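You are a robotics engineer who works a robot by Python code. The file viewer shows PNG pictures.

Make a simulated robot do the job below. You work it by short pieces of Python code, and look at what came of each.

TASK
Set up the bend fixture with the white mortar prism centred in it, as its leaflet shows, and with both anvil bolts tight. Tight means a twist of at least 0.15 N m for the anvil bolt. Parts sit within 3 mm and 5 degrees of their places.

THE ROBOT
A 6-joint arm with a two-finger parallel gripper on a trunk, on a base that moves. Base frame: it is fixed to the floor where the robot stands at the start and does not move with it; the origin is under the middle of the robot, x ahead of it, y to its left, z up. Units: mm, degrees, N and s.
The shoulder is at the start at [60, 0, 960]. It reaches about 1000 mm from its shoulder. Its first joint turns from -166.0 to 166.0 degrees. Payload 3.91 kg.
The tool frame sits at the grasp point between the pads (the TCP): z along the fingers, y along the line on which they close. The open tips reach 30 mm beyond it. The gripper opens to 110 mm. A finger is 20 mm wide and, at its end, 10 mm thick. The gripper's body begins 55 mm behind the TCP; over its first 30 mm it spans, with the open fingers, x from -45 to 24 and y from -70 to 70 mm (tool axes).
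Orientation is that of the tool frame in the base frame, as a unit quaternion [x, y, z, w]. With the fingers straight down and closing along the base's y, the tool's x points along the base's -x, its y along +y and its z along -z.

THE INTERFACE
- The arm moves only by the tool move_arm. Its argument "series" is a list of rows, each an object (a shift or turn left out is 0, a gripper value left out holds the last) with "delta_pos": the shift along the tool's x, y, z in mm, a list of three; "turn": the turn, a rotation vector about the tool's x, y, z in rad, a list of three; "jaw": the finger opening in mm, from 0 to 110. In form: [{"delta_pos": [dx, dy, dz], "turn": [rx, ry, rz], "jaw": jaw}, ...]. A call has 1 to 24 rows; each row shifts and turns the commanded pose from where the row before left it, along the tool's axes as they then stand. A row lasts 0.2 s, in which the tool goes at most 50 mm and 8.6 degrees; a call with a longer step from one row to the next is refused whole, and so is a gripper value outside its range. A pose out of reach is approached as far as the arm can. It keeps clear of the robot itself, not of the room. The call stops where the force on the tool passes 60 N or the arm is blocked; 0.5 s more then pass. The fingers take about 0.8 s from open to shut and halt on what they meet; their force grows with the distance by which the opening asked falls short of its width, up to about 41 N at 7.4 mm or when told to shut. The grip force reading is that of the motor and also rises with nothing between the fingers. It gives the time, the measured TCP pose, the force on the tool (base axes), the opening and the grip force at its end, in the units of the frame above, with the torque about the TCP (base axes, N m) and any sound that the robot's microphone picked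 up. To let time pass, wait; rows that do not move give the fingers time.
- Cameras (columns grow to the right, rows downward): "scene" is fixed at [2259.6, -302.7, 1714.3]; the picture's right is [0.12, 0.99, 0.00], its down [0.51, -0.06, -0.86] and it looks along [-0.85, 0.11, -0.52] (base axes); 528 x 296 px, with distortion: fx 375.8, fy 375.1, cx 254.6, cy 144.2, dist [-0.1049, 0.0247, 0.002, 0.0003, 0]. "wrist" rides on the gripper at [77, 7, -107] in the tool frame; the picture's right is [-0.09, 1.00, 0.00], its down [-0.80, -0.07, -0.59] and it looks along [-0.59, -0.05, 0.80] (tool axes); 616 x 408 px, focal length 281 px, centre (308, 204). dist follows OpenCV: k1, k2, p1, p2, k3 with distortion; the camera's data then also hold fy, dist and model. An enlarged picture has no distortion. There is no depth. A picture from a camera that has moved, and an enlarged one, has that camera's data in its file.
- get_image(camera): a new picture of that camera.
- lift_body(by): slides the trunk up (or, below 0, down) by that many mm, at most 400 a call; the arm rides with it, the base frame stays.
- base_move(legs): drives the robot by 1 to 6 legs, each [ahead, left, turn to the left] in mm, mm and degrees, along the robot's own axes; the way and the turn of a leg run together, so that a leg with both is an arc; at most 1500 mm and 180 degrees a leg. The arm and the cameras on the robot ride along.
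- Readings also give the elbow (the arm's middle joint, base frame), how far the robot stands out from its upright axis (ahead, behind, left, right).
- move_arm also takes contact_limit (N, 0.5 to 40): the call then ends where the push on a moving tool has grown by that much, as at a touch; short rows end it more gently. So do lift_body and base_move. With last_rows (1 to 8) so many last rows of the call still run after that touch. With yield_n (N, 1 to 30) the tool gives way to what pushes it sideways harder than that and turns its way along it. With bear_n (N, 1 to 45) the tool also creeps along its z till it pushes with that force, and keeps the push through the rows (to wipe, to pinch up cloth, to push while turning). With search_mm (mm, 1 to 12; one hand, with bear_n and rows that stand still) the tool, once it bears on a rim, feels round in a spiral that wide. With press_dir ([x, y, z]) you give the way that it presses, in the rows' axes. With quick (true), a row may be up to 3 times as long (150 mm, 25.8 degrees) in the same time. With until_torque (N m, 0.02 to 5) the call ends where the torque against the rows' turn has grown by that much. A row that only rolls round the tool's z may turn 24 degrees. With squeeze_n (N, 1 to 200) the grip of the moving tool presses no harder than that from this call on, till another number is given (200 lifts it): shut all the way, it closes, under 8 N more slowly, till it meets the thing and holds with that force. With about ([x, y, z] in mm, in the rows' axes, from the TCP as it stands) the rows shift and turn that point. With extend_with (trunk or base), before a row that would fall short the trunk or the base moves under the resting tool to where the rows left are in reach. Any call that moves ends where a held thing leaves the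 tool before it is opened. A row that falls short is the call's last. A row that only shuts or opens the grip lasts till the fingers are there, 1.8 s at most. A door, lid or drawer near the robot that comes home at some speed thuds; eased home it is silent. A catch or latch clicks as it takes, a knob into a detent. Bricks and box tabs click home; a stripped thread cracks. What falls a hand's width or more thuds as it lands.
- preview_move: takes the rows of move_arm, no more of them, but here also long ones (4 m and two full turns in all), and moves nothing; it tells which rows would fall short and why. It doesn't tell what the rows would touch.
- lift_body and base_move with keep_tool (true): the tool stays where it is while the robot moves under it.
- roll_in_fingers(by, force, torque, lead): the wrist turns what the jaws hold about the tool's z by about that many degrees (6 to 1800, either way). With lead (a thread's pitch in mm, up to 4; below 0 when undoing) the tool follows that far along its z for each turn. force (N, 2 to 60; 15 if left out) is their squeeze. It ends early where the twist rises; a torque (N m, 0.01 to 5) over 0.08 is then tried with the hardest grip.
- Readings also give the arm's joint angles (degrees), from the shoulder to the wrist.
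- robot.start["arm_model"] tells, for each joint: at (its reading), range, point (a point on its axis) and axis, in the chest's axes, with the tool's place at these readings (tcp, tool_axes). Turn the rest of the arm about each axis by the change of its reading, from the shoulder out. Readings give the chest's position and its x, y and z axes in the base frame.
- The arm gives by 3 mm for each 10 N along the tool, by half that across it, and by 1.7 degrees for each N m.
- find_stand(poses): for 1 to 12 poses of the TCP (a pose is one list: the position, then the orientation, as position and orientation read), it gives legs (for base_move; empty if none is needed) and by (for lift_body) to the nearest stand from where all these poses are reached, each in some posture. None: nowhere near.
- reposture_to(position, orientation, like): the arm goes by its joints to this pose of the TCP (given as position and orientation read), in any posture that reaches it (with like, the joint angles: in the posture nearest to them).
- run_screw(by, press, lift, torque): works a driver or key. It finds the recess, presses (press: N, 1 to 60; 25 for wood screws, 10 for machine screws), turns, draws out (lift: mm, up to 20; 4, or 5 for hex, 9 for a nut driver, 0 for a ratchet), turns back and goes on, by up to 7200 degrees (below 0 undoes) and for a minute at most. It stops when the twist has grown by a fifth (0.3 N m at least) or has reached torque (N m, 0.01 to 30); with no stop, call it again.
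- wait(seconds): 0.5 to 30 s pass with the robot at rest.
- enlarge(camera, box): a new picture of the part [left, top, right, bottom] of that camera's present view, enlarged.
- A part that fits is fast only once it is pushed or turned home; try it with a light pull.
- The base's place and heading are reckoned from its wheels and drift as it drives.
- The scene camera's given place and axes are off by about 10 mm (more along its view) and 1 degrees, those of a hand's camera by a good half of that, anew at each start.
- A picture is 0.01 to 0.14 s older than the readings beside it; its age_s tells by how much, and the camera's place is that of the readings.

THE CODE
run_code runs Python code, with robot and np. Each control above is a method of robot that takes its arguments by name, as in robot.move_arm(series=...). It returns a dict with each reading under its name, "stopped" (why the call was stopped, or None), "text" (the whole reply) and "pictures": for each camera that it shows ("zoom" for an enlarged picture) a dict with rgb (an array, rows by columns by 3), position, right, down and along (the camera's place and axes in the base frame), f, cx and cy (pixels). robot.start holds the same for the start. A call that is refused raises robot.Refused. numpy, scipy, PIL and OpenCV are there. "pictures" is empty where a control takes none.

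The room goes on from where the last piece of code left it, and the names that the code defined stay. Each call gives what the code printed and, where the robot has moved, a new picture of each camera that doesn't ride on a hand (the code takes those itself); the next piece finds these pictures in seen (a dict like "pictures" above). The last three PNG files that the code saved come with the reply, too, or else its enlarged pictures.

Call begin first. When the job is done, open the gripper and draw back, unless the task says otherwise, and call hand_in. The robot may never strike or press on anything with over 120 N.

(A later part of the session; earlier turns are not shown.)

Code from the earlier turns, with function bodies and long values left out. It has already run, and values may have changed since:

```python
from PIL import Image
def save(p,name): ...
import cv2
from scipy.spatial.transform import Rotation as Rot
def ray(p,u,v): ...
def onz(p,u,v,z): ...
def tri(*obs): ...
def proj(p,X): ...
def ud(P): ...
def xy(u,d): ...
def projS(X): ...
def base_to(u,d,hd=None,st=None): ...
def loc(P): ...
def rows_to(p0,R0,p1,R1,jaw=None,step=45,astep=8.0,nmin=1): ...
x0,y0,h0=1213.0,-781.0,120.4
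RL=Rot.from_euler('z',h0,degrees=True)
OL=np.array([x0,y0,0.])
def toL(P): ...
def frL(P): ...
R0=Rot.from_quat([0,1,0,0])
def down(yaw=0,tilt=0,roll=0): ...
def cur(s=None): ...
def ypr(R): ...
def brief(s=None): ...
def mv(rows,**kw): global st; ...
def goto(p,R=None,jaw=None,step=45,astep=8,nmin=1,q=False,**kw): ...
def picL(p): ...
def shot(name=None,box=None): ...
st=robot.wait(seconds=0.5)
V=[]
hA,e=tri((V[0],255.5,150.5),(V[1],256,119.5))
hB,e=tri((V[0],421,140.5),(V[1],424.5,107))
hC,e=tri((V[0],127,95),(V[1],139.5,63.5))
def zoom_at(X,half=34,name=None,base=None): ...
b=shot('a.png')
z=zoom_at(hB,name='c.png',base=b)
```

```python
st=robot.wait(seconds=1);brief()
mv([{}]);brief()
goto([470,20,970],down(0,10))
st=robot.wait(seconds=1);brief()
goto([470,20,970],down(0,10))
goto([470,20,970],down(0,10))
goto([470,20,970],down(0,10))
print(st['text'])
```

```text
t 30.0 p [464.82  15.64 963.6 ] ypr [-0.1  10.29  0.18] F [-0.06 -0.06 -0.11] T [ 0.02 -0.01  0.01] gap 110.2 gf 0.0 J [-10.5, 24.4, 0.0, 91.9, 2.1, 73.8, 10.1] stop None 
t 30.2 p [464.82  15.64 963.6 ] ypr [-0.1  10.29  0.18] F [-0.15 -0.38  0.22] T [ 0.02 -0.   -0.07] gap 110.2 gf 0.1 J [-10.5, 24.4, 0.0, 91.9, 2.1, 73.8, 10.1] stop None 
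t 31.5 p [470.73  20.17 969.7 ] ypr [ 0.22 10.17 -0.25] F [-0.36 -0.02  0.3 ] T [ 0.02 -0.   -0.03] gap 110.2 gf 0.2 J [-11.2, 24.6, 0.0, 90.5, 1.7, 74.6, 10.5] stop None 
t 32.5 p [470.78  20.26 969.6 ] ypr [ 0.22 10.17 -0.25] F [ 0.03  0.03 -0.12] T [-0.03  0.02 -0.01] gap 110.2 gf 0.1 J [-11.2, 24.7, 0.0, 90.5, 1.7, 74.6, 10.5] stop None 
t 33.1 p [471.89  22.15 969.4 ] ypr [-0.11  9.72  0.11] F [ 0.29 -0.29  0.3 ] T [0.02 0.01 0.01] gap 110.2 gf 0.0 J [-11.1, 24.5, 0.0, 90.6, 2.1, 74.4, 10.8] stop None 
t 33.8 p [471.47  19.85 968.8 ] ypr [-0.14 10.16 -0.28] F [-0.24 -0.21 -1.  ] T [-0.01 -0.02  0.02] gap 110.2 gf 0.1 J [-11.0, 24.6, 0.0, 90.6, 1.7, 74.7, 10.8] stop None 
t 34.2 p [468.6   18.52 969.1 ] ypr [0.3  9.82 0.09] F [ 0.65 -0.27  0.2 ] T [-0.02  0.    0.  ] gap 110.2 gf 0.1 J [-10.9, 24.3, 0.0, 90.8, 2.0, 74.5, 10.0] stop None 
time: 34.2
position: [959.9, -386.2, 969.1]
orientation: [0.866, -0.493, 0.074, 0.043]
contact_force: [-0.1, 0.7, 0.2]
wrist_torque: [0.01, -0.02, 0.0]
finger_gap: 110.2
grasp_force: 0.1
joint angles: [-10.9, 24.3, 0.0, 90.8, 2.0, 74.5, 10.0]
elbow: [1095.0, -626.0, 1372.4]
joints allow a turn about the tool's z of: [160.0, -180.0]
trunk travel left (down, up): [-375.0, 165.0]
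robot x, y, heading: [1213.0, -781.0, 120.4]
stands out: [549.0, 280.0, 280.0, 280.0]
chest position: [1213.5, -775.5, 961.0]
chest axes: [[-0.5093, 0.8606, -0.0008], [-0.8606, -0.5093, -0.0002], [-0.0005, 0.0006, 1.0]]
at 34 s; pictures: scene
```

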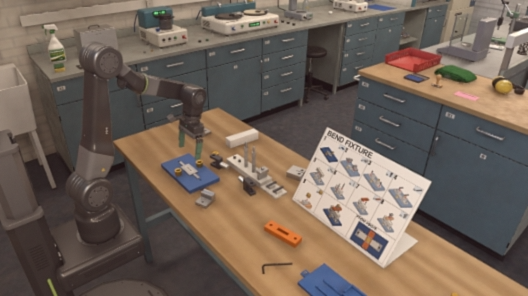

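```python
def blob(z,u0=None,v0=None,frac=0.72,rad=70):
    g=z['rgb'].astype(float).sum(2)
    g=cv2.GaussianBlur(g,(0,0),1.2)
    if u0 is None: u0,v0=308,204
    yy,xx=np.mgrid[:g.shape[0],:g.shape[1]]
    m=(xx-u0)**2+(yy-v0)**2<rad**2
    bg=np.median(g[m])
    bw=((g<bg*frac)&m).astype(np.uint8)
    bw=cv2.morphologyEx(bw,cv2.MORPH_OPEN,np.ones((3,3)))
    cs,_=cv2.findContours(bw,cv2.RETR_EXTERNAL,cv2.CHAIN_APPROX_NONE)
    cs=[c for c in cs if len(c)>20]
    best=None
    for c in cs:
        h=cv2.convexHull(c); 
        if len(h)<6: continue
        e=cv2.fitEllipse(c);a=cv2.contourArea(c);ea=np.pi*e[1][0]*e[1][1]/4
        if ea<=0 or abs(a/ea-1)>0.12 or min(e[1])/max(e[1])<0.4: continue
        dd=np.hypot(e[0][0]-u0,e[0][1]-v0)
        if best is None or dd<best[0]: best=(dd,e)
    return None if best is None else best[1]
def tofull(z,u,v,f=280.7):
    return np.array([308+(u-z['cx'])/z['f']*f,204+(v-z['cy'])/z['f']*f])
def meas(X,b,frac=0.8):
    z=zoom_at(X,base=b);u,v=proj(z,X);e=blob(z,u,v,frac)
    return (z,)+tuple(e[0]) if e else None
for d in ([0,0,0],[0,.1,0],[0,-.1,0],[0,1,0],[0,1,0],[0,1,0],[0,-1,0],[0,-1,0],[0,-1,0],[0,10,0],[0,-10,0],[1,0,0],[1,0,0],[-1,0,0],[-1,0,0]):
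    mv([{'delta_pos':d},{}]);b=shot()
    a=meas(hA,b);c=meas(hB,b)
    print(d,b['tcp'],ypr(b['Rt']),b['position'],tofull(*a),tofull(*c),st['joint angles'])
```

```text
[0, 0, 0] [468.48  18.71 969.1 ] [0.3  9.82 0.09] [ 410.17   25.44 1087.8 ] [247.58 152.47] [442.85 141.25] [-10.9, 24.3, 0.0, 90.8, 2.0, 74.5, 10.1]
[0, 0.1, 0] [469.14  19.25 971.6 ] [0.3  9.82 0.09] [ 411.14   25.33 1089.4 ] [246.81 152.3 ] [441.72 141.13] [-11.0, 24.3, 0.0, 90.7, 2.0, 74.6, 10.2]
[0, -0.1, 0] [469.23  18.61 971.2 ] [0.3  9.82 0.09] [ 411.32   24.65 1089.  ] [247.33 152.24] [442.61 140.99] [-10.9, 24.3, 0.0, 90.8, 2.0, 74.5, 10.1]
[0, 1, 0] [469.35  20.98 970.3 ] [0.3  9.82 0.09] [ 411.51   26.16 1088.8 ] [245.43 152.32] [440.57 141.14] [-11.2, 24.3, 0.0, 90.7, 2.0, 74.5, 10.3]
[0, 1, 0] [468.86  21.73 969.8 ] [0.3  9.82 0.09] [ 409.43   27.15 1088.3 ] [243.83 153.69] [439.05 142.5 ] [-11.4, 24.3, 0.0, 90.9, 2.0, 74.4, 10.5]
[0, 1, 0] [468.89  21.59 969.9 ] [0.3  9.82 0.09] [ 409.55   26.96 1088.4 ] [243.9  153.56] [439.04 142.37] [-11.4, 24.3, 0.0, 90.9, 2.0, 74.4, 10.5]
[0, -1, 0] [468.89  21.59 969.9 ] [0.3  9.82 0.09] [ 409.55   26.96 1088.4 ] [243.91 153.51] [439.04 142.31] [-11.4, 24.3, 0.0, 90.9, 2.0, 74.4, 10.5]
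[0, -1, 0] [468.13  20.3  968.4 ] [0.3  9.82 0.09] [ 411.15   26.72 1087.1 ] [245.18 153.16] [440.56 141.95] [-11.2, 24.3, 0.0, 90.9, 2.0, 74.4, 10.3]
[0, -1, 0] [468.36  19.7  968.  ] [0.3  9.82 0.09] [ 411.33   26.03 1086.6 ] [245.76 152.99] [441.5  141.74] [-11.1, 24.3, 0.0, 90.9, 2.0, 74.4, 10.2]
[0, 10, 0] [468.53  30.85 970.1 ] [0.3  9.82 0.09] [ 410.06   35.94 1088.5 ] [234.86 153.84] [429.38 142.66] [-12.4, 24.3, 0.0, 90.7, 2.2, 74.5, 11.5]
[0, -10, 0] [468.18  20.97 971.1 ] [0.3  9.82 0.09] [ 410.69   25.94 1089.5 ] [245.78 152.45] [440.57 141.28] [-11.1, 24.3, 0.0, 90.7, 2.0, 74.6, 10.2]
[1, 0, 0] [470.25  21.14 970.6 ] [0.3  9.82 0.09] [ 409.68   26.19 1089.1 ] [245.   153.13] [439.48 142.  ] [-11.3, 24.2, 0.0, 90.8, 2.0, 74.6, 10.4]
[1, 0, 0] [466.47  20.81 969.6 ] [0.3  9.82 0.09] [ 408.69   25.49 1087.9 ] [245.84 154.86] [440.28 143.75] [-11.2, 24.1, 0.0, 91.1, 2.0, 74.4, 10.3]
[-1, 0, 0] [468.2  22.  968.6] [0.3  9.82 0.09] [ 410.06   27.82 1088.2 ] [245.46 154.07] [440.52 142.89] [-11.2, 24.2, 0.0, 91.0, 2.0, 74.4, 10.3]
[-1, 0, 0] [469.52  18.91 970.4 ] [0.3  9.82 0.09] [ 411.07   26.19 1088.8 ] [245.78 151.92] [441.08 140.66] [-11.1, 24.3, 0.0, 90.7, 2.0, 74.5, 10.2]
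at 43 s; pictures: scene, 109_zoom.png, 112_zoom.png, 113_zoom.png
```

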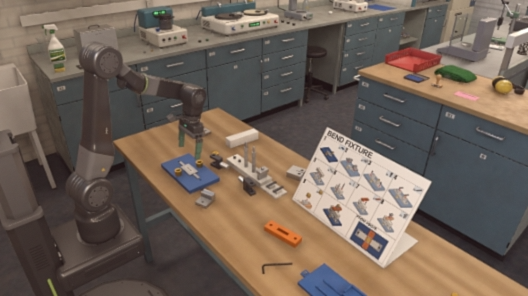

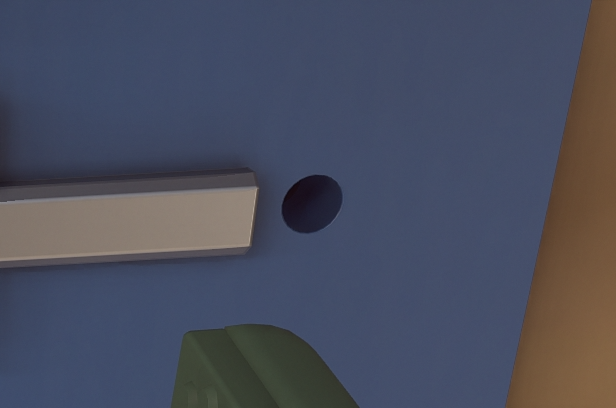

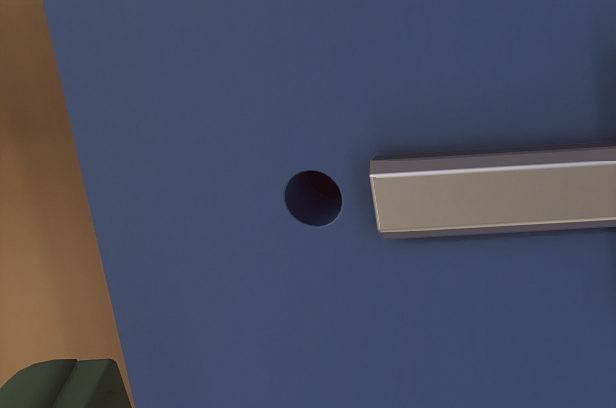

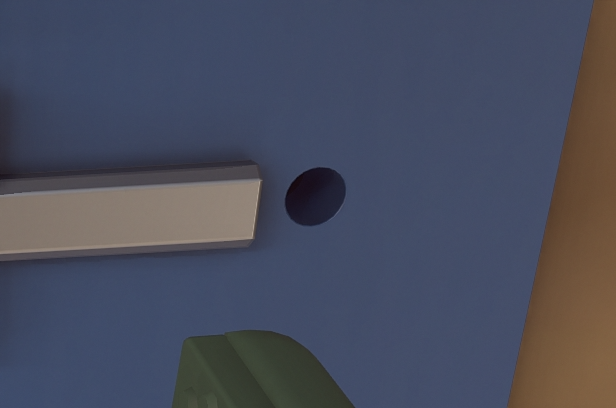

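```python
AM=robot.start['arm_model']
def fk_chest(J):
    R=Rot.identity();t=np.zeros(3)
    for j,a0,pt,ax in zip(J,AM['at'],AM['point'],AM['axis']):
        ax=np.array(ax,float)
        if np.linalg.norm(ax)<0.5: continue
        r=Rot.from_rotvec(ax/np.linalg.norm(ax)*np.radians(j-a0));pt=np.array(pt)
        t=t+R.apply(pt-r.apply(pt));R=R*r
    return R.apply(AM['tcp'])+t, R*Rot.from_matrix(np.array(AM['tool_axes']).T)
CH=np.array([2.5,-1.5,960.5]);RCH=Rot.identity()
def fk(s):
    p,R=fk_chest(s['joint angles'])
    dz=-375.0-s['trunk travel left (down, up)'][0]
    return RCH.apply(p)+CH+[0,0,dz],RCH*R
def rd(s): return toL(s['position']),RL.inv()*Rot.from_quat(s['orientation'])
LOG=[]
def mv(rows,**kw):
    global st
    for i in range(0,len(rows),24):
        st=robot.move_arm(series=rows[i:i+24],**kw)
        LOG.append({k:v for k,v in st.items() if k not in('pictures',)})
        if st['stopped']: print('STOPPED:',st['stopped']);break
    return st
def cur(s=None): return fk(s or st)
CAL=[]
def calview(p,R,pts):
    goto(p,R,q=True);mv([{},{}]);b=shot()
    out={}
    for n,X in pts.items():
        u,v=proj(b,X)
        if not(10<u<606 and 10<v<275): continue
        m=meas(X,b,0.8 if n!='C' else 0.55)
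        if m: out[n]=tofull(*m)
    CAL.append((dict(LOG[-1]),b,out))
    pf,Rf=fk(st);pr,Rr=rd(st)
    print(pf-p,pr-pf,np.degrees((Rr*Rf.inv()).as_rotvec()),{n:out[n]-proj(b,pts[n]) for n in out},st['trunk travel left (down, up)'])
pts=dict(A=hA,B=hB,C=hC)
for p,R in [([470,20,970],down(0,10)),([430,-40,960],down(0,0)),([470,-60,940],down(0,20)),([480,100,940],down(0,15)),([450,40,1060],down(0,0)),([480,40,1000],down(30,10)),([480,30,980],down(60,10)),([480,20,980],down(90,15)),([480,-40,950],down(90,10))]:
    calview(p,R,pts)
shot('a.png')
```

```text
[-0.54 -0.12  0.22] [ 0.98  1.97 -1.42] [0.06 0.1  0.2 ] {'A': array([ 0.36, -0.99]), 'B': array([ 0.16, -1.1 ]), 'C': array([ 0.5 , -0.71])} [-375.0, 165.0]
[ 0.21 -1.98 -0.6 ] [ 0.79  1.17 -0.2 ] [-0.03 -0.07  0.26] {'A': array([-0.16, -1.18]), 'B': array([-0.4 , -1.26]), 'C': array([-0.39, -1.21])} [-375.0, 165.0]
[-0.33  0.51  1.38] [ 4.13  1.1  -1.08] [-0.05  0.05  0.24] {'A': array([0.07, 0.8 ]), 'B': array([-1.39,  0.81]), 'C': array([0.3 , 1.58])} [-375.0, 165.0]
[-1.95  1.84  2.33] [ 2.74  2.28 -1.33] [0.03 0.06 0.21] {'A': array([ 0.61, -1.65]), 'B': array([-0.46, -1.4 ])} [-375.0, 165.0]
[ 0.64  0.44 -2.81] [ 1.49  1.19 -0.79] [0.09 0.08 0.05] {'A': array([ 0.65, -1.03]), 'B': array([ 1.72, -1.39]), 'C': array([-0.31, -1.19])} [-375.0, 165.0]
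[ 1.16 -2.98 -1.29] [ 3.16  2.77 -1.91] [ 0.03 -0.07  0.23] {'A': array([ 7.21, -2.6 ]), 'B': array([ 7.15, -2.42])} [-375.0, 165.0]
[-0.12  1.39 -0.24] [ 3.23  1.58 -0.66] [-0.05 -0.04  0.19] {'B': array([8.85, 0.54])} [-375.0, 165.0]
[1.3  0.1  1.41] [ 1.03  2.08 -1.21] [-0.    0.01  0.15] {'B': array([9.5 , 2.74])} [-375.0, 165.0]
[-1.81  0.91 -1.59] [ 2.66  0.45 -1.11] [-0.1   0.11  0.11] {} [-375.0, 165.0]
at 58 s; pictures: scene, a.png
```

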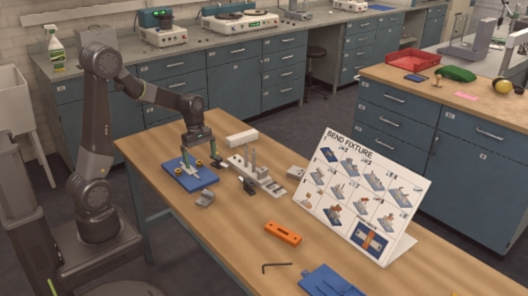

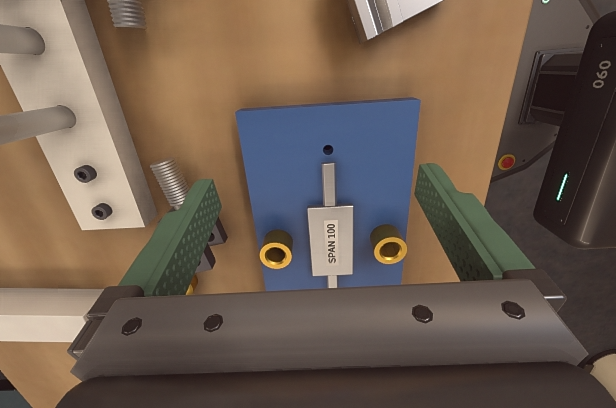

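```python
from scipy.optimize import least_squares
# nominal hand-eye from the pictures' data
ts=[];Rs=[]
for s,b,o in CAL:
    pr,Rr=rd(s);ts.append(Rr.inv().apply(b['position']-pr));Rs.append((Rr.inv()*Rot.from_matrix(np.array([b['right'],b['down'],b['along']]).T)).as_quat())
HE_t0=np.mean(ts,0);HE_R0=Rot.from_quat(Rs).mean();print(HE_t0,np.std(ts,0),HE_R0.as_matrix().T)
def fit_chest():
    global CH,RCH
    def res(x):
        r=[]
        for s in LOG:
            p,R=fk_chest(s['joint angles']);pr,Rr=rd(s);Rc=Rot.from_rotvec(x[3:]/1000)
            dz=-375.0-s['trunk travel left (down, up)'][0]
            r+=list(Rc.apply(p)+x[:3]+[0,0,dz]-pr)+list((Rc*R*Rr.inv()).as_rotvec()*400)
        return r
    x=least_squares(res,np.r_[CH,0,0,0]).x;CH=x[:3];RCH=Rot.from_rotvec(x[3:]/1000)
    print('chest',x,np.std(np.reshape(res(x),(-1,6)),0))
fit_chest()
HE_t=HE_t0.copy();HE_R=HE_R0;FF=280.7
def fit_he(fitf=False):
    global HE_t,HE_R,pts,FF
    names=list(pts)
    def res(x):
        r=[];Rh=HE_R0*Rot.from_rotvec(np.radians(x[3:6]));th=HE_t0+x[:3];f=280.7+x[6]
        for s,b,o in CAL:
            p,R=fk(s);Rc=R*Rh;c=p+R.apply(th)
            for n,uv in o.items():
                i=names.index(n);q=Rc.inv().apply(x[7+3*i:10+3*i]-c)
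                r+=list(np.array([308,204])+f*q[:2]/q[2]-uv)
        return np.r_[r,x[:3]/20,x[3:6]/3,x[6]*(0.1 if fitf else 10)]
    s=least_squares(res,np.r_[np.zeros(7),np.concatenate([pts[n] for n in names])],loss='soft_l1');x=s.x
    cov=np.linalg.inv(s.jac.T@s.jac)*np.mean(s.fun**2)
    print('he',x[:7],'sd',np.sqrt(np.diag(cov))[:10],'rms',np.sqrt(np.mean(s.fun**2)),'max',abs(s.fun).max())
    HE_t=HE_t0+x[:3];HE_R=HE_R0*Rot.from_rotvec(np.radians(x[3:6]));FF=280.7+x[6]
    for i,n in enumerate(names): pts[n]=x[7+3*i:10+3*i]
    print(pts);return s
fit_he()
def picL(p):
    q=dict(p);t,R=cur();q['tcp'],q['Rt']=t,R;q['J']=st['joint angles']
    q['position']=t+R.apply(HE_t);M=(R*HE_R).as_matrix()
    q['right'],q['down'],q['along']=M.T
    return q
for p,R in [([480,-40,950],down(90,10)),([480,-80,930],down(90,0)),([480,40,930],down(90,0)),([460,-80,1000],down(60,10)),([460,20,1000],down(-30,10)),([480,40,980],down(-60,10)),([480,60,960],down(-90,15)),([480,160,940],down(-90,5)),([480,50,930],down(-90,0)),([470,0,1020],down(-90,10)),([450,-40,920],down(0,0)),([450,130,920],down(0,0))]:
    calview(p,R,pts)
fit_chest();s=fit_he(True);s=fit_he()
b=shot('a.png')
```

```text
[  77.36    7.04 -106.47] [1.1  0.98 0.96] [[-0.09  1.   -0.  ]
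 [-0.8  -0.07 -0.59]
 [-0.59 -0.05  0.8 ]]
chest [  4.76  -1.48 959.7    0.14   0.48   3.49] [1.11 0.55 0.48 0.42 0.43 0.46]
he [ 7.01 -2.87  2.97  0.01  0.02 -0.35  0.  ] sd [0.64 0.46 0.48 0.11 0.08 0.05 0.02 0.27 0.23 0.62] rms 0.23285931116929098 max 0.7095651382211372
{'A': array([470.26, -41.07, 842.72]), 'B': array([472.38, 130.64, 842.1 ]), 'C': array([ 406.56, -154.54,  836.01])}
[ 1.13 -0.26 -0.19] [ 0.18 -0.38 -0.91] [-0.04  0.06 -0.14] {'A': array([0.88, 0.94])} [-375.0, 165.0]
[ 0.06 -0.9   0.89] [-0.02 -0.04  0.01] [-0.05 -0.06 -0.14] {'A': array([1.58, 0.46])} [-375.0, 165.0]
[-0.81  0.12  0.24] [ 1.44  0.1  -0.04] [-0.02  0.05 -0.02] {'B': array([2.14, 0.55])} [-375.0, 165.0]
[ 1.71 -2.03  2.96] [ 0.16  0.16 -0.06] [ 0.02 -0.01 -0.06] {'A': array([0.61, 0.29]), 'C': array([ 0.46, -0.01])} [-375.0, 165.0]
[-1.56  4.15 -2.27] [-0.04  0.12 -1.73] [-0.05  0.05  0.08] {'A': array([-0.1 ,  1.01]), 'B': array([-0.49,  1.37]), 'C': array([-0.05,  0.95])} [-375.0, 165.0]
[-1.14 -2.43 -1.43] [ 0.8  -1.19 -0.27] [-0.01 -0.03  0.08] {'A': array([-0.55,  0.5 ]), 'B': array([-1.15,  1.56])} [-375.0, 165.0]
[1.41 0.23 0.41] [-0.14  0.25  0.09] [-0.05  0.03  0.1 ] {'A': array([-0.27,  1.51]), 'B': array([-0.2 ,  2.94])} [-375.0, 165.0]
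[-0.74  1.4   2.94] [ 0.41  0.88 -0.84] [-0.09  0.13 -0.01] {'B': array([0.13, 1.91])} [-375.0, 165.0]
[ 3.22 -1.47 -3.08] [-0.19  1.29  0.48] [ 0.12  0.07 -0.01] {'A': array([0.36, 1.31])} [-375.0, 165.0]
[-1.48  1.35  1.34] [-0.56  0.27 -0.84] [0.05 0.2  0.08] {'A': array([0.22, 1.29]), 'C': array([0.19, 1.  ])} [-375.0, 165.0]
[-2.28 -0.05 -0.66] [ 0.5  -0.67 -0.84] [-0.03  0.09 -0.05] {'A': array([-0.56,  0.27]), 'B': array([-0.67,  0.67]), 'C': array([-0.5 ,  0.03])} [-375.0, 165.0]
[-1.63  2.85 -0.11] [ 0.2   0.15 -0.19] [-0.06  0.08 -0.05] {'A': array([0.94, 0.15]), 'B': array([0.18, 0.62])} [-375.0, 165.0]
chest [  4.9   -1.38 959.69  -0.12   0.99   3.45] [0.82 0.66 0.56 0.47 0.47 0.49]
he [ 8.26 -3.09  2.24  0.05 -0.03 -0.34  0.78] sd [0.52 0.41 0.94 0.08 0.08 0.05 1.09 0.13 0.13 0.5 ] rms 0.36489856047431024 max 1.823172959408339
{'A': array([469.65, -41.55, 842.55]), 'B': array([471.73, 130.01, 842.17]), 'C': array([ 405.75, -155.41,  835.55])}
he [ 8.   -3.21  2.79  0.03 -0.01 -0.35  0.  ] sd [0.37 0.36 0.54 0.08 0.07 0.05 0.04 0.13 0.13 0.5 ] rms 0.36622328759415657 max 1.827642266788871
{'A': array([469.65, -41.57, 842.52]), 'B': array([471.7 , 130.02, 842.16]), 'C': array([ 405.75, -155.41,  835.57])}
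at 81 s; pictures: scene, a.png
```

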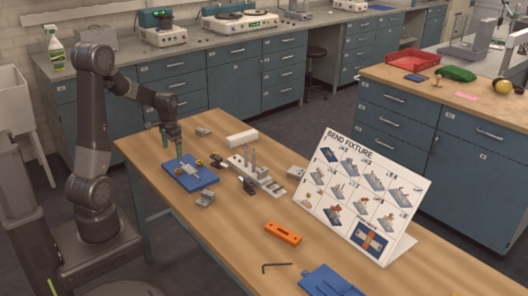

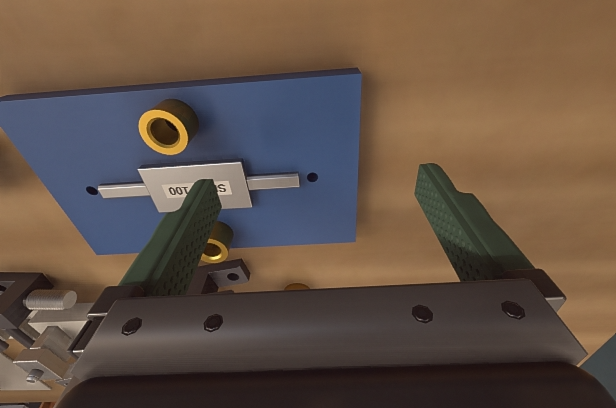

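```python
def fine(p,R=None,jaw=None,tol=0.45,n=4,q=False,**kw):
    p=np.array(p,float)
    if R is None: R=cur()[1]
    for i in range(n):
        p0,Rc=cur();e=np.linalg.norm(p-p0);a=np.degrees((Rc.inv()*R).magnitude())
        if e<tol and a<0.25 and (jaw is None or i>0): break
        g=1.0 if (i<2 or e>2) else 0.7
        rows=rows_to(p0,Rc,p0+(p-p0)*g,R if (a>0.2) else Rc,jaw,**kw)+[{}]
        mv(rows)
        if st['stopped']: break
    if not q: brief()
def overlay(p,segs=(),ptsl=(),name=None,col=(0,255,0)):
    a=np.ascontiguousarray(p['rgb'].copy())
    for s in segs:
        q=np.array([proj(p,X) for X in s])
        cv2.polylines(a,[np.round(q*16).astype(np.int32)],False,col,1,cv2.LINE_AA,4)
    for X in ptsl:
        u,v=proj(p,X);cv2.drawMarker(a,(int(round(u)),int(round(v))),(255,0,0),cv2.MARKER_CROSS,9,1)
    if name: Image.fromarray(a).save(name)
    return a
def grid(p,name,k=2,step=50,img=None):
    a=cv2.resize(p['rgb'] if img is None else img,None,fx=k,fy=k,interpolation=cv2.INTER_CUBIC)
    Image.fromarray(a).save(name)
def ortho(p,z,c,half,name=None,n=800,gs=10,yaw=0):
    # top view on plane z: up = +X, left = +Y
    s=2*half/n;jj,ii=np.meshgrid(np.arange(n),np.arange(n))
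    dx=-(ii-n/2)*s;dy=-(jj-n/2)*s;cy,sy=np.cos(np.radians(yaw)),np.sin(np.radians(yaw))
    P=np.stack([c[0]+cy*dx-sy*dy,c[1]+sy*dx+cy*dy,np.full(dx.shape,float(z))],-1)-p['position']
    zz=P@p['along'];u=p['cx']+p['f']*(P@p['right'])/zz;v=p['cy']+p['f']*(P@p['down'])/zz
    a=cv2.remap(p['rgb'],u.astype(np.float32),v.astype(np.float32),cv2.INTER_CUBIC)
    if gs:
        o=a.copy()
        for k in np.arange(-int(half/gs),int(half/gs)+1):
            t=int(round(n/2-k*gs/s))
            cv2.line(o,(t,0),(t,n),(0,255,255),1);cv2.line(o,(0,t),(n,t),(0,255,255),1)
        a=cv2.addWeighted(a,0.75,o,0.25,0)
        for k in np.arange(-int(half/gs),int(half/gs)+1):
            t=int(round(n/2-k*gs/s))
            cv2.putText(a,'%g'%(round(k*gs+(c[1] if yaw==0 else 0),1)),(t-14,12),0,0.38,(255,255,0),1,cv2.LINE_AA)
            cv2.putText(a,'%g'%(round(k*gs+(c[0] if yaw==0 else 0),1)),(2,t+4),0,0.38,(255,255,0),1,cv2.LINE_AA)
    if name: Image.fromarray(a).save(name)
    return a
def T2W(p,X): return p['tcp']+p['Rt'].apply(X)
def W2T(p,X): return p['Rt'].inv().apply(np.array(X)-p['tcp'])
def fingers(p,gap):
    return [[T2W(p,[x,s*gap/2,z]) for x,z in [(10,-40),(10,30),(-10,30),(-10,-40)]] for s in (-1,1)]
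z=shot(box=[150,110,500,330]);grid(z,'a.png',img=overlay(z,fingers(z,110.2)))
goto([400,-150,920],down(0,0));mv([{}]);A1=zoom_at([420,-160,838],60);grid(A1,'b.png')
goto([420,-180,920],down(90,0));mv([{}]);A2=zoom_at([420,-160,838],60);grid(A2,'c.png')
```

```text
t 82.5 p [ 402.92 -153.81  919.6 ] ypr [-0.14 -0.14  0.3 ] F [ 0.84  0.44 -0.3 ] T [-0.01  0.01 -0.01] gap 110.2 gf 0.0 J [14.5, 20.8, 0.0, 105.7, 0.4, 53.4, -14.4] stop None 
t 86.1 p [ 420.22 -179.65  920.19] ypr [90.22  0.15  0.09] F [0.41 0.11 0.1 ] T [ 0.02 -0.   -0.01] gap 110.2 gf 0.1 J [17.3, 23.7, 0.0, 101.5, -0.2, 54.8, -107.2] stop None
at 86 s; pictures: scene, a.png, b.png, c.png
```

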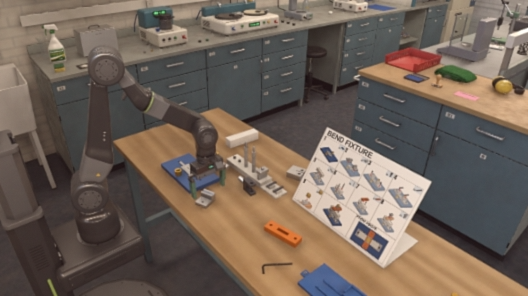

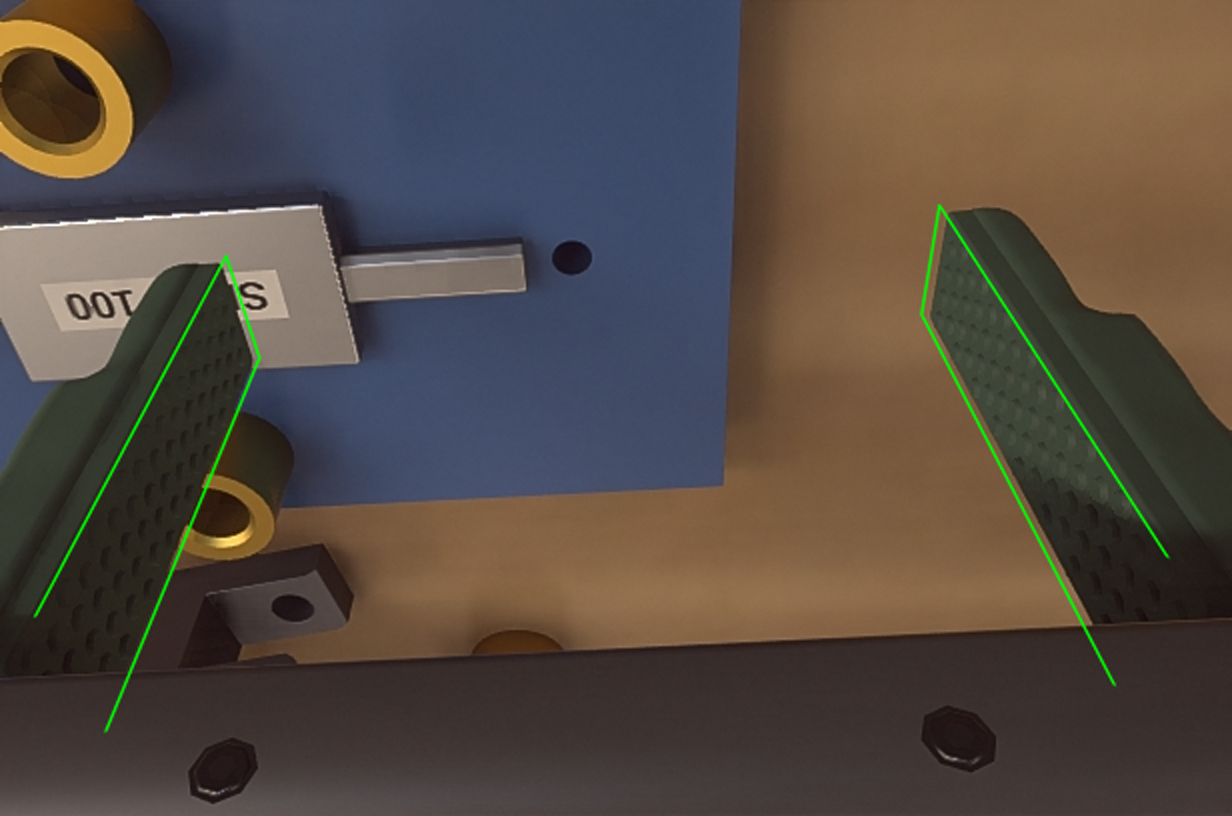

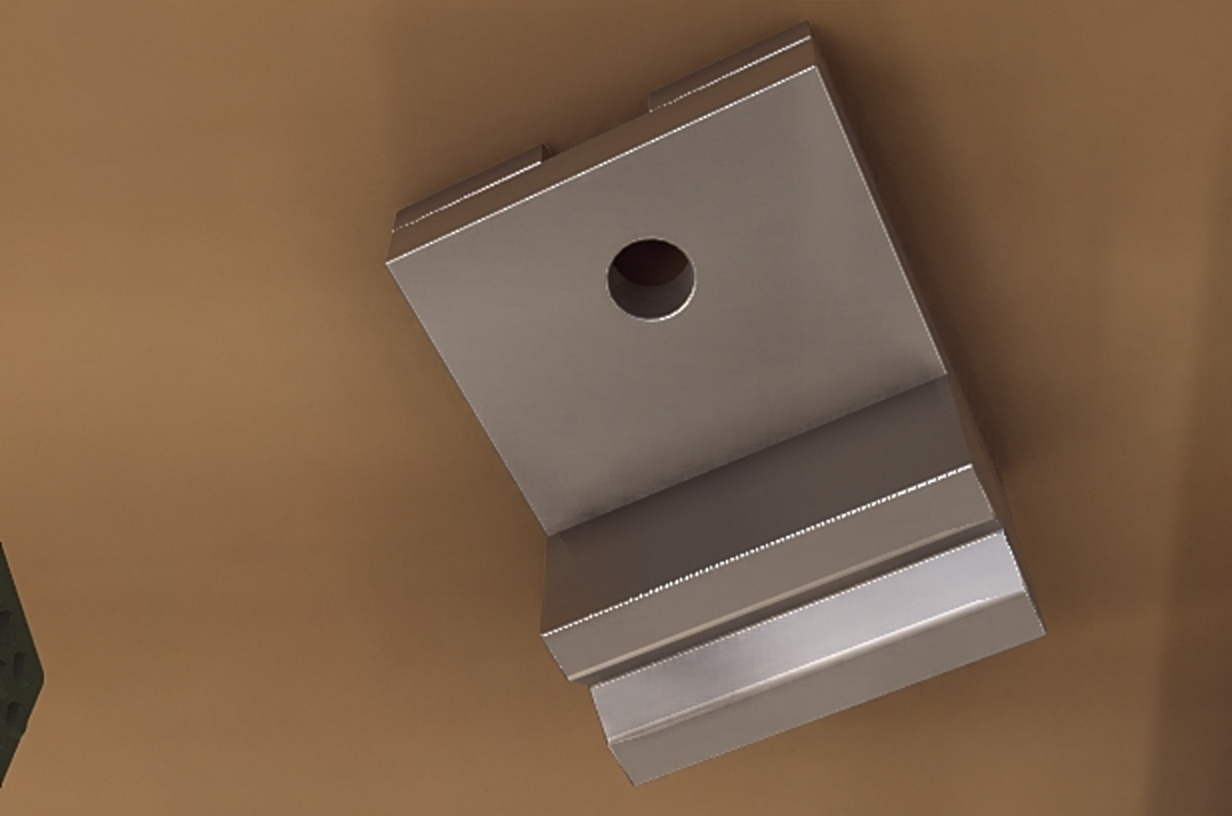

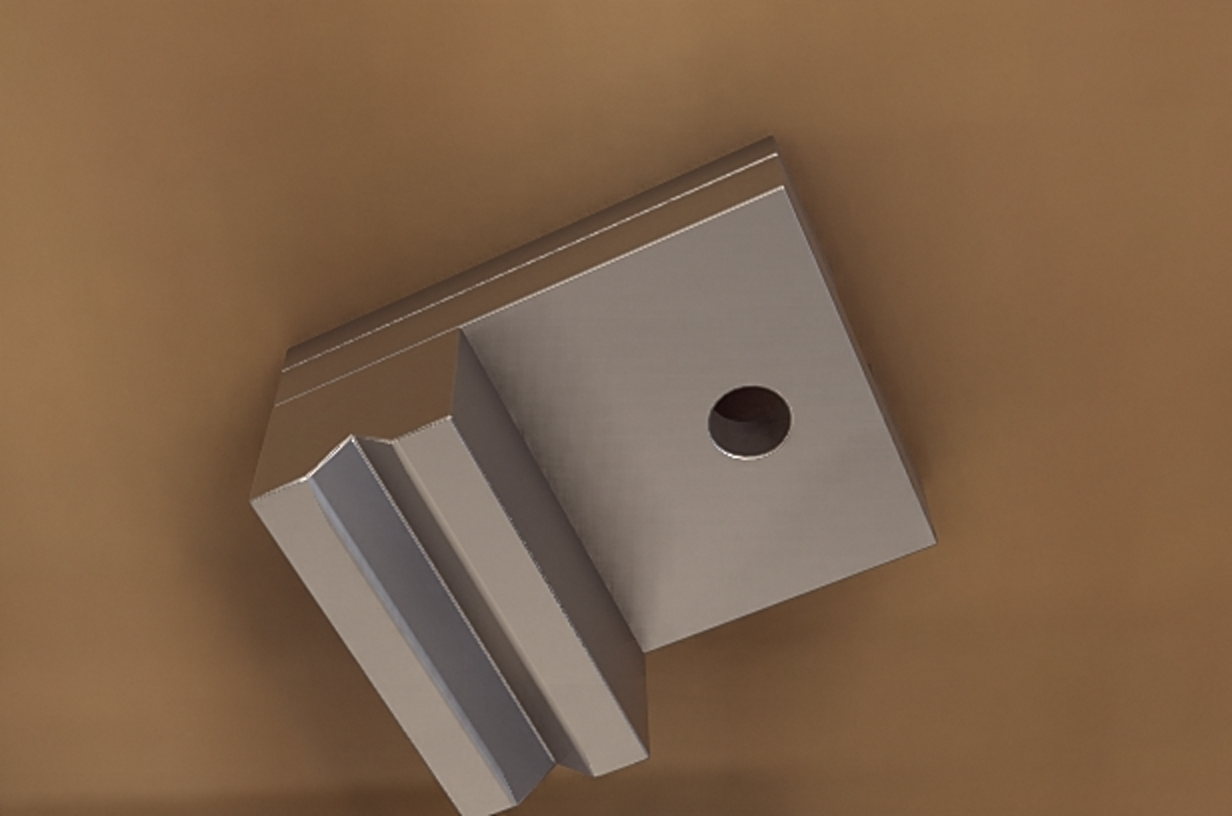

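```python
def t2(*o):
    return tri(*[(p,u/2-.25,v/2-.25) for p,u,v in o])
K={}
for n,a,b in [('f-',(388,263),(783,187)),('f+',(817,67),(937,542)),('w-',(549,535),(461,328)),('w+',(946,374),(645,652)),('t-',(542,634),(451,417)),('t+',(971,465),(648,757)),('e-',(635,785),(251,499)),('h',(651,279),(750,422)),('b-',(397,212),(773,136)),('v-',(591,688),(352,436)),('v+',(1003,530),(554,762))]:
    X,e=t2((A1,*a),(A2,*b));K[n]=X;print(n,X,e)
ax=(K['w-']+K['w+']-K['f-']-K['f+']);ax[2]=0;ax/=np.linalg.norm(ax);ay=np.cross([0,0,1],ax)
print(np.degrees(np.arctan2(ax[1],ax[0])),np.degrees(np.arctan2(*(K['f+']-K['f-'])[[1,0]]))-90)
for n in K: print(n,(K[n]-K['h'])@ax,(K[n]-K['h'])@ay)
goto([455,-10,925],down(0,0));mv([{}]);P1=shot('a.png',[150,20,510,260]);grid(P1,'a.png')
goto([470,-10,925],down(90,0));mv([{}]);P2=shot('b.png',[130,30,490,270]);grid(P2,'b.png')
```

```text
f- [ 401.45 -183.24  835.31] [0.19, 0.19]
f+ [ 384.07 -137.33  835.43] [0.32, 0.32]
w- [ 436.77 -169.87  835.55] [0.11, 0.11]
w+ [ 419.33 -124.11  835.7 ] [0.26, 0.26]
t- [ 436.87 -169.91  855.27] [0.16, 0.16]
t+ [ 419.46 -124.    855.48] [0.07, 0.07]
e- [ 458.89 -161.71  855.15] [0.27, 0.27]
h [ 405.57 -155.5   835.48] [0.15, 0.15]
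b- [ 401.34 -183.6   822.07] [0.14, 0.14]
v- [ 448.06 -165.8   850.58] [0.22, 0.22]
v+ [ 430.77 -119.74  850.37] [0.18, 0.18]
20.63979717340402 20.741415976055606
f- -13.629721688137382 -24.516324404126358
f+ -13.716802300381636 24.582328574719693
w- 24.135296584878628 -24.45365330477749
w+ 23.940333271265537 24.519657475370845
t- 24.21173938515275 -24.527365859590237
t+ 24.10048876151208 24.573515129540148
e- 47.713684754245456 -24.61119560836549
h 0.0 0.0
b- -13.857106539514273 -24.81091946642663
v- 36.13362836827067 -24.62380723317562
v+ 36.18687090526032 24.583255319743547
t 89.2 p [456.3   -8.79 924.03] ypr [ 0.    0.14 -0.01] F [0.08 0.53 0.2 ] T [-0.02 -0.03 -0.01] gap 110.2 gf 0.0 J [-8.3, 22.7, 0.0, 102.1, 0.0, 55.3, 8.5] stop None 
t 92.4 p [468.02 -11.38 924.74] ypr [89.97  0.21 -0.19] F [-0.37 -0.24 -0.8 ] T [0.01 0.01 0.04] gap 110.2 gf 0.0 J [-7.8, 23.8, 0.0, 100.4, -0.3, 55.6, -81.8] stop None
at 93 s; pictures: scene, a.png, b.png
```

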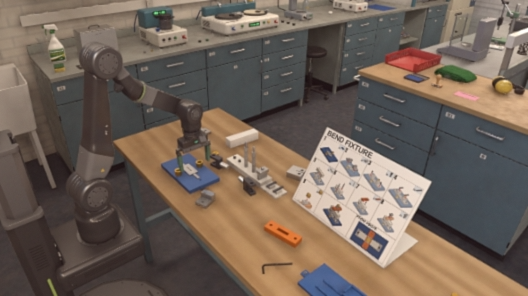

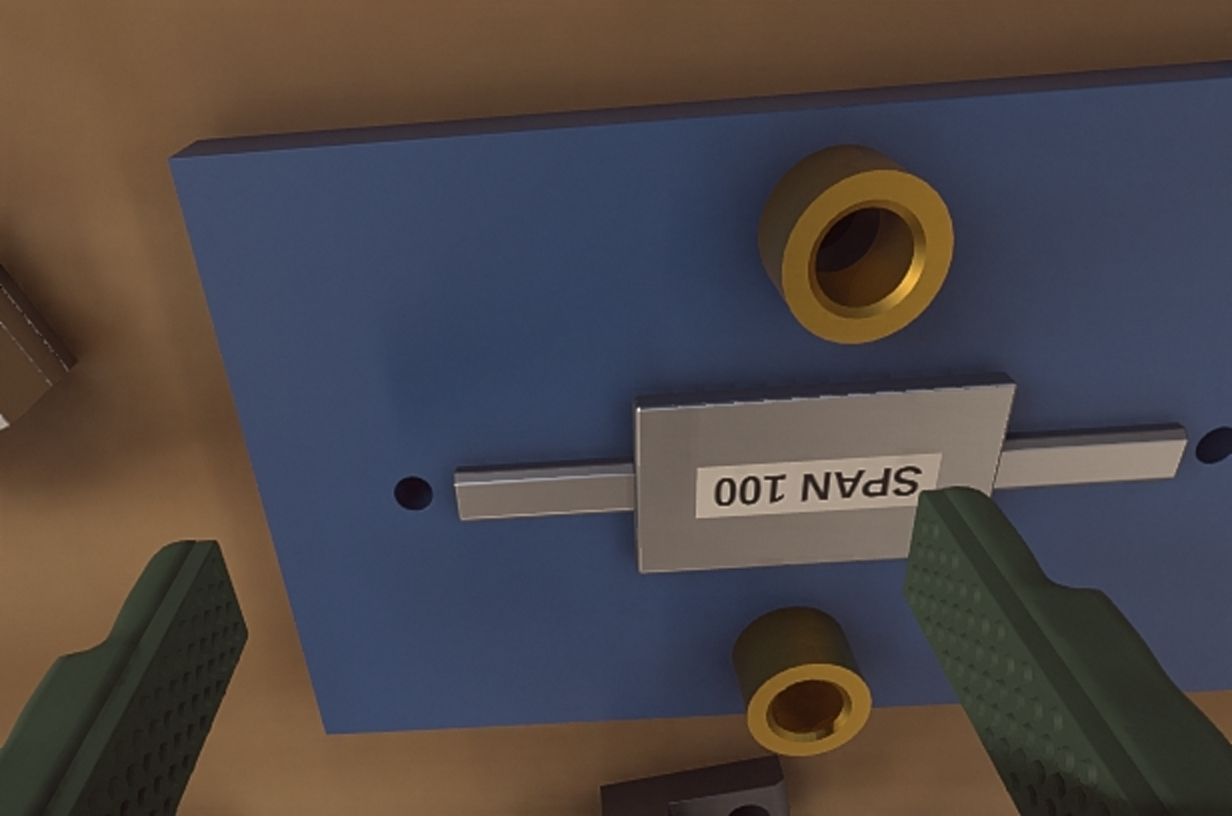

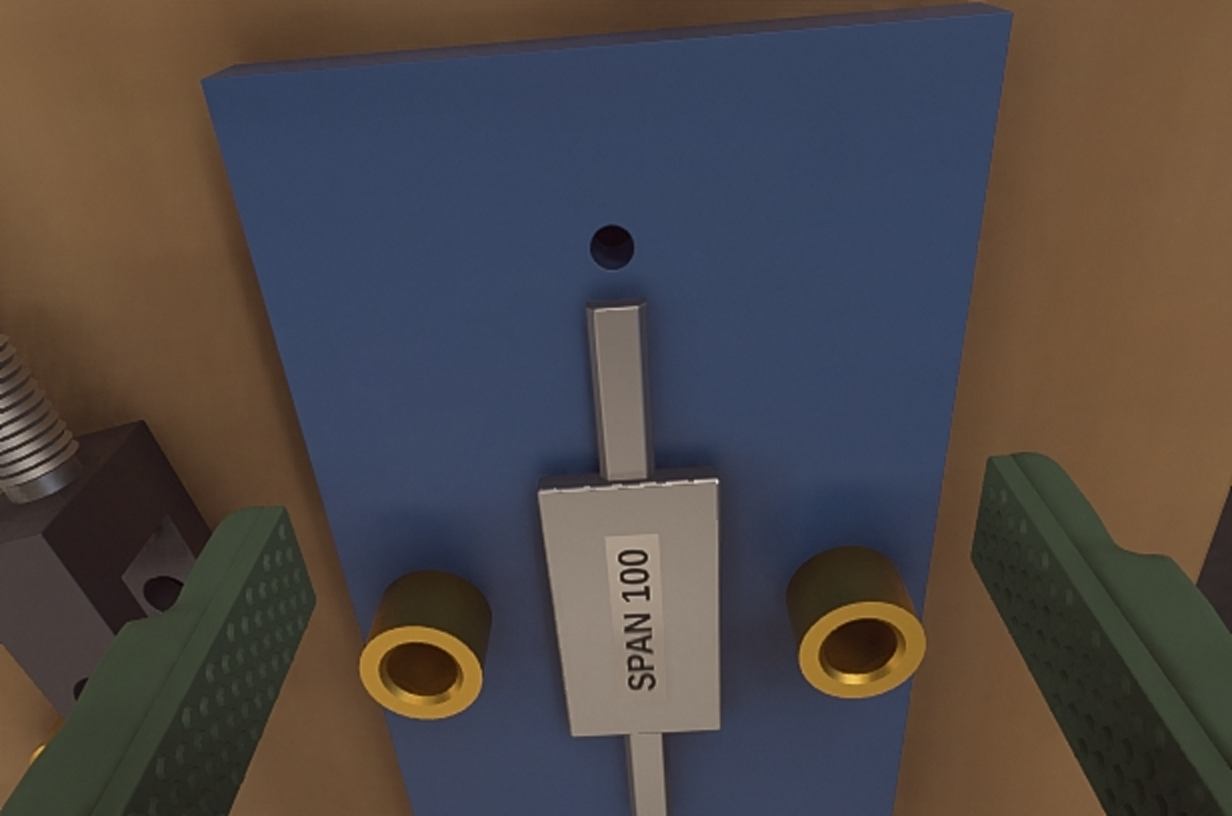

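```python
PC=(pts['A']+pts['B'])/2; pa=pts['B']-pts['A'];pa[2]=0;pa/=np.linalg.norm(pa);pn=np.array([pa[1],-pa[0],0]);PYAW=np.degrees(np.arctan2(pn[1],pn[0]));print(PC,PYAW)
def PL(X): q=X-PC; return np.array([q@pn,q@pa,X[2]])
for n,a,b in [('hA',(413,493),(612,247)),('c1',(170,158),(1012,14)),('c1b',(197,141),(982,3)),('c2',(327,734),(203,81)),('blk1',(637,408),(718,480)),('blk2',(640,572),(539,491)),('blk3',(1015,384),(720,729)),('rail1',(455,485),(638,305)),('rail2',(461,518),(596,307)),('bushN',(868,256),(862,650)),('bushF',(809,710),(421,672))]:
    X,e=t2((P1,*a),(P2,*b));K[n]=X;print(n,X,PL(X),e)
goto([560,-10,1010],down(0,0));goto([640,-20,1000],down(0,0));mv([{}]);R1=shot('a.png',[150,20,510,260]);grid(R1,'a.png')
goto([650,-200,1000],down(0,0));mv([{}]);R2=shot('a.png',[150,20,510,260]);grid(R2,'b.png')
```

```text
[470.67  44.23 842.34] -0.6852251986187635
hA [469.72 -41.74 841.96] [  0.08 -85.97 841.96] [0.56, 0.56]
c1 [399.73 -74.31 842.07] [ -69.52 -119.37  842.07] [0.6, 0.6]
c1b [399.71 -74.5  825.32] [ -69.54 -119.57  825.32] [0.69, 0.69]
c2 [538.82 -75.94 842.02] [  69.58 -119.35  842.02] [0.78, 0.78]
blk1 [450.85   7.35 848.38] [-19.38 -37.11 848.38] [0.51, 0.51]
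blk2 [489.85   7.1  848.41] [ 19.62 -36.9  848.41] [0.72, 0.72]
blk3 [451.64  81.57 848.55] [-19.48  37.11 848.55] [0.36, 0.36]
rail1 [465.63 -31.66 847.07] [ -4.13 -75.94 847.07] [0.79, 0.79]
rail2 [473.91 -31.61 846.48] [  4.14 -75.8  846.48] [0.94, 0.94]
bushN [420.43  45.39 862.9 ] [-50.25   0.56 862.9 ] [0.47, 0.47]
bushF [521.01  44.11 862.99] [ 50.34   0.48 862.99] [0.64, 0.64]
t 96.0 p [ 560.56   -9.17 1011.37] ypr [ 0.09 -0.12  0.41] F [-0.1  -0.17  0.5 ] T [ 0.01  0.02 -0.01] gap 110.2 gf 0.1 J [-6.3, 28.1, 0.0, 77.6, 0.4, 74.1, 6.3] stop None 
t 96.8 p [ 638.76  -21.72 1003.24] ypr [ 0.16  0.12 -0.3 ] F [ 0.34 -1.01  0.3 ] T [-0.   -0.02  0.  ] gap 110.2 gf 0.0 J [-4.4, 38.4, 0.0, 62.9, -0.3, 78.8, 4.5] stop None 
t 99.1 p [ 650.16 -199.93  995.64] ypr [-0.42 -0.18  0.06] F [-0.4  -0.69 -0.8 ] T [ 0.01  0.02 -0.02] gap 110.2 gf 0.1 J [12.9, 44.4, 0.0, 53.8, 0.1, 81.6, -12.3] stop None
at 99 s; pictures: scene, a.png, b.png
```

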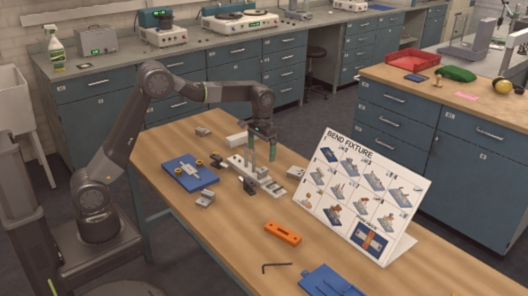

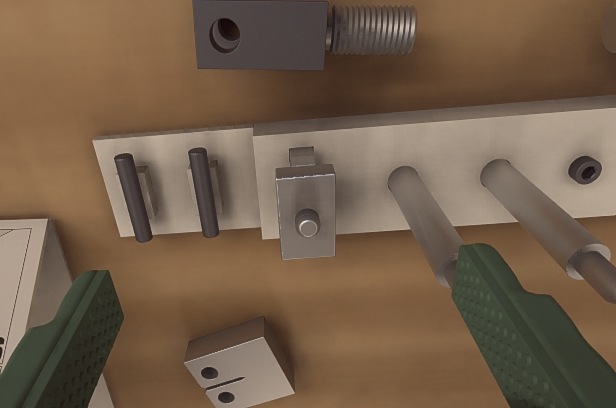

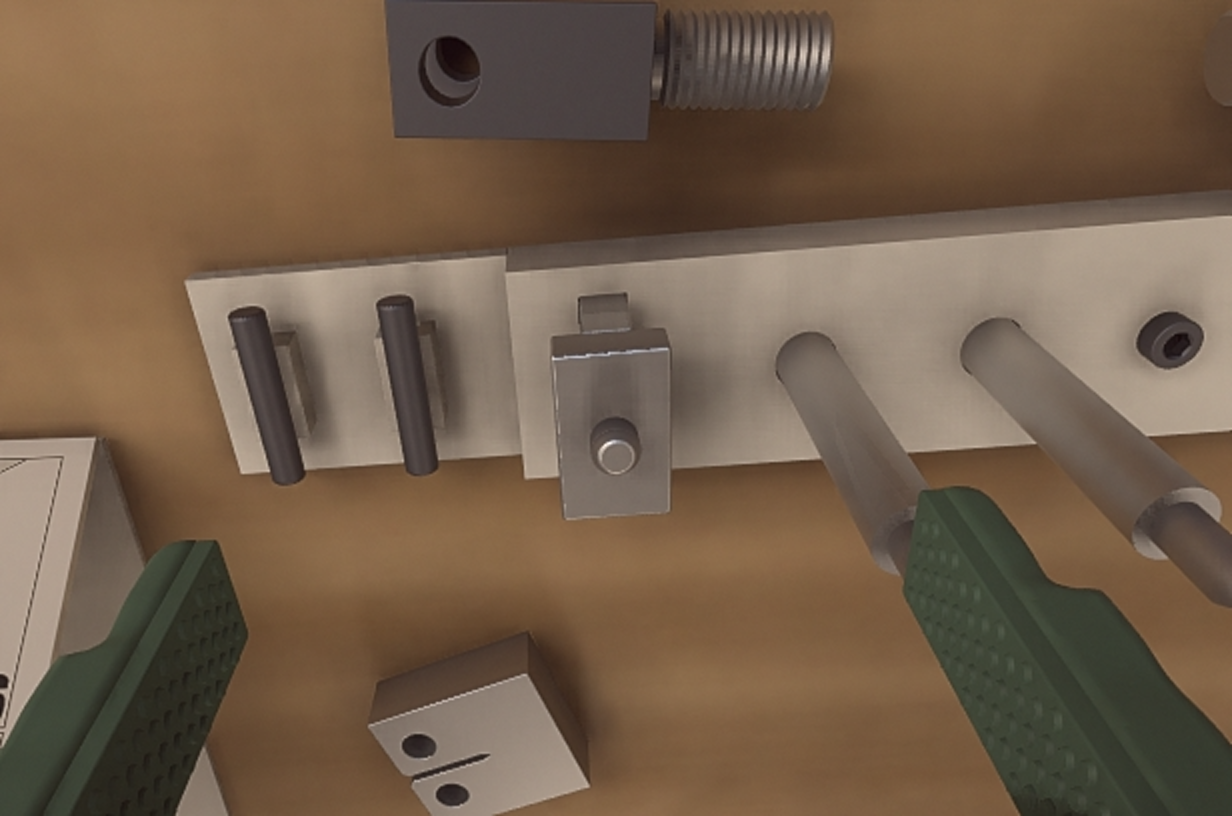

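```python
grid(R1,'a.png')
goto([640,-200,1050],down(0,0));goto([600,-150,1040],down(0,-5));mv([{}]);R3=shot(None,[150,40,510,280]);grid(R3,'b.png')
goto([660,-130,1050],down(-70,0));mv([{}]);R4=shot(None,[130,20,490,260]);grid(R4,'c.png')
```

```text
t 100.3 p [ 639.97 -197.63 1051.34] ypr [ 0.2  -0.08  0.08] F [-0.56 -0.37  0.  ] T [-0.04  0.03 -0.01] gap 110.2 gf 0.1 J [12.9, 41.2, 0.0, 50.3, 0.1, 88.4, -12.9] stop None 
t 101.1 p [ 600.64 -152.15 1040.13] ypr [ 0.12 -4.84  0.09] F [-0.16  0.32  0.2 ] T [ 0.02 -0.   -0.03] gap 110.2 gf 0.1 J [9.5, 32.4, 0.0, 66.3, 0.9, 76.5, -9.6] stop None 
t 103.7 p [ 658.68 -128.8  1051.57] ypr [-69.9   -0.07  -0.08] F [0.25 0.43 0.6 ] T [-0.    0.01  0.01] gap 110.2 gf 0.1 J [6.1, 41.2, 0.0, 50.3, -0.1, 88.5, 64.0] stop None
at 104 s; pictures: scene, a.png, b.png, c.png
```

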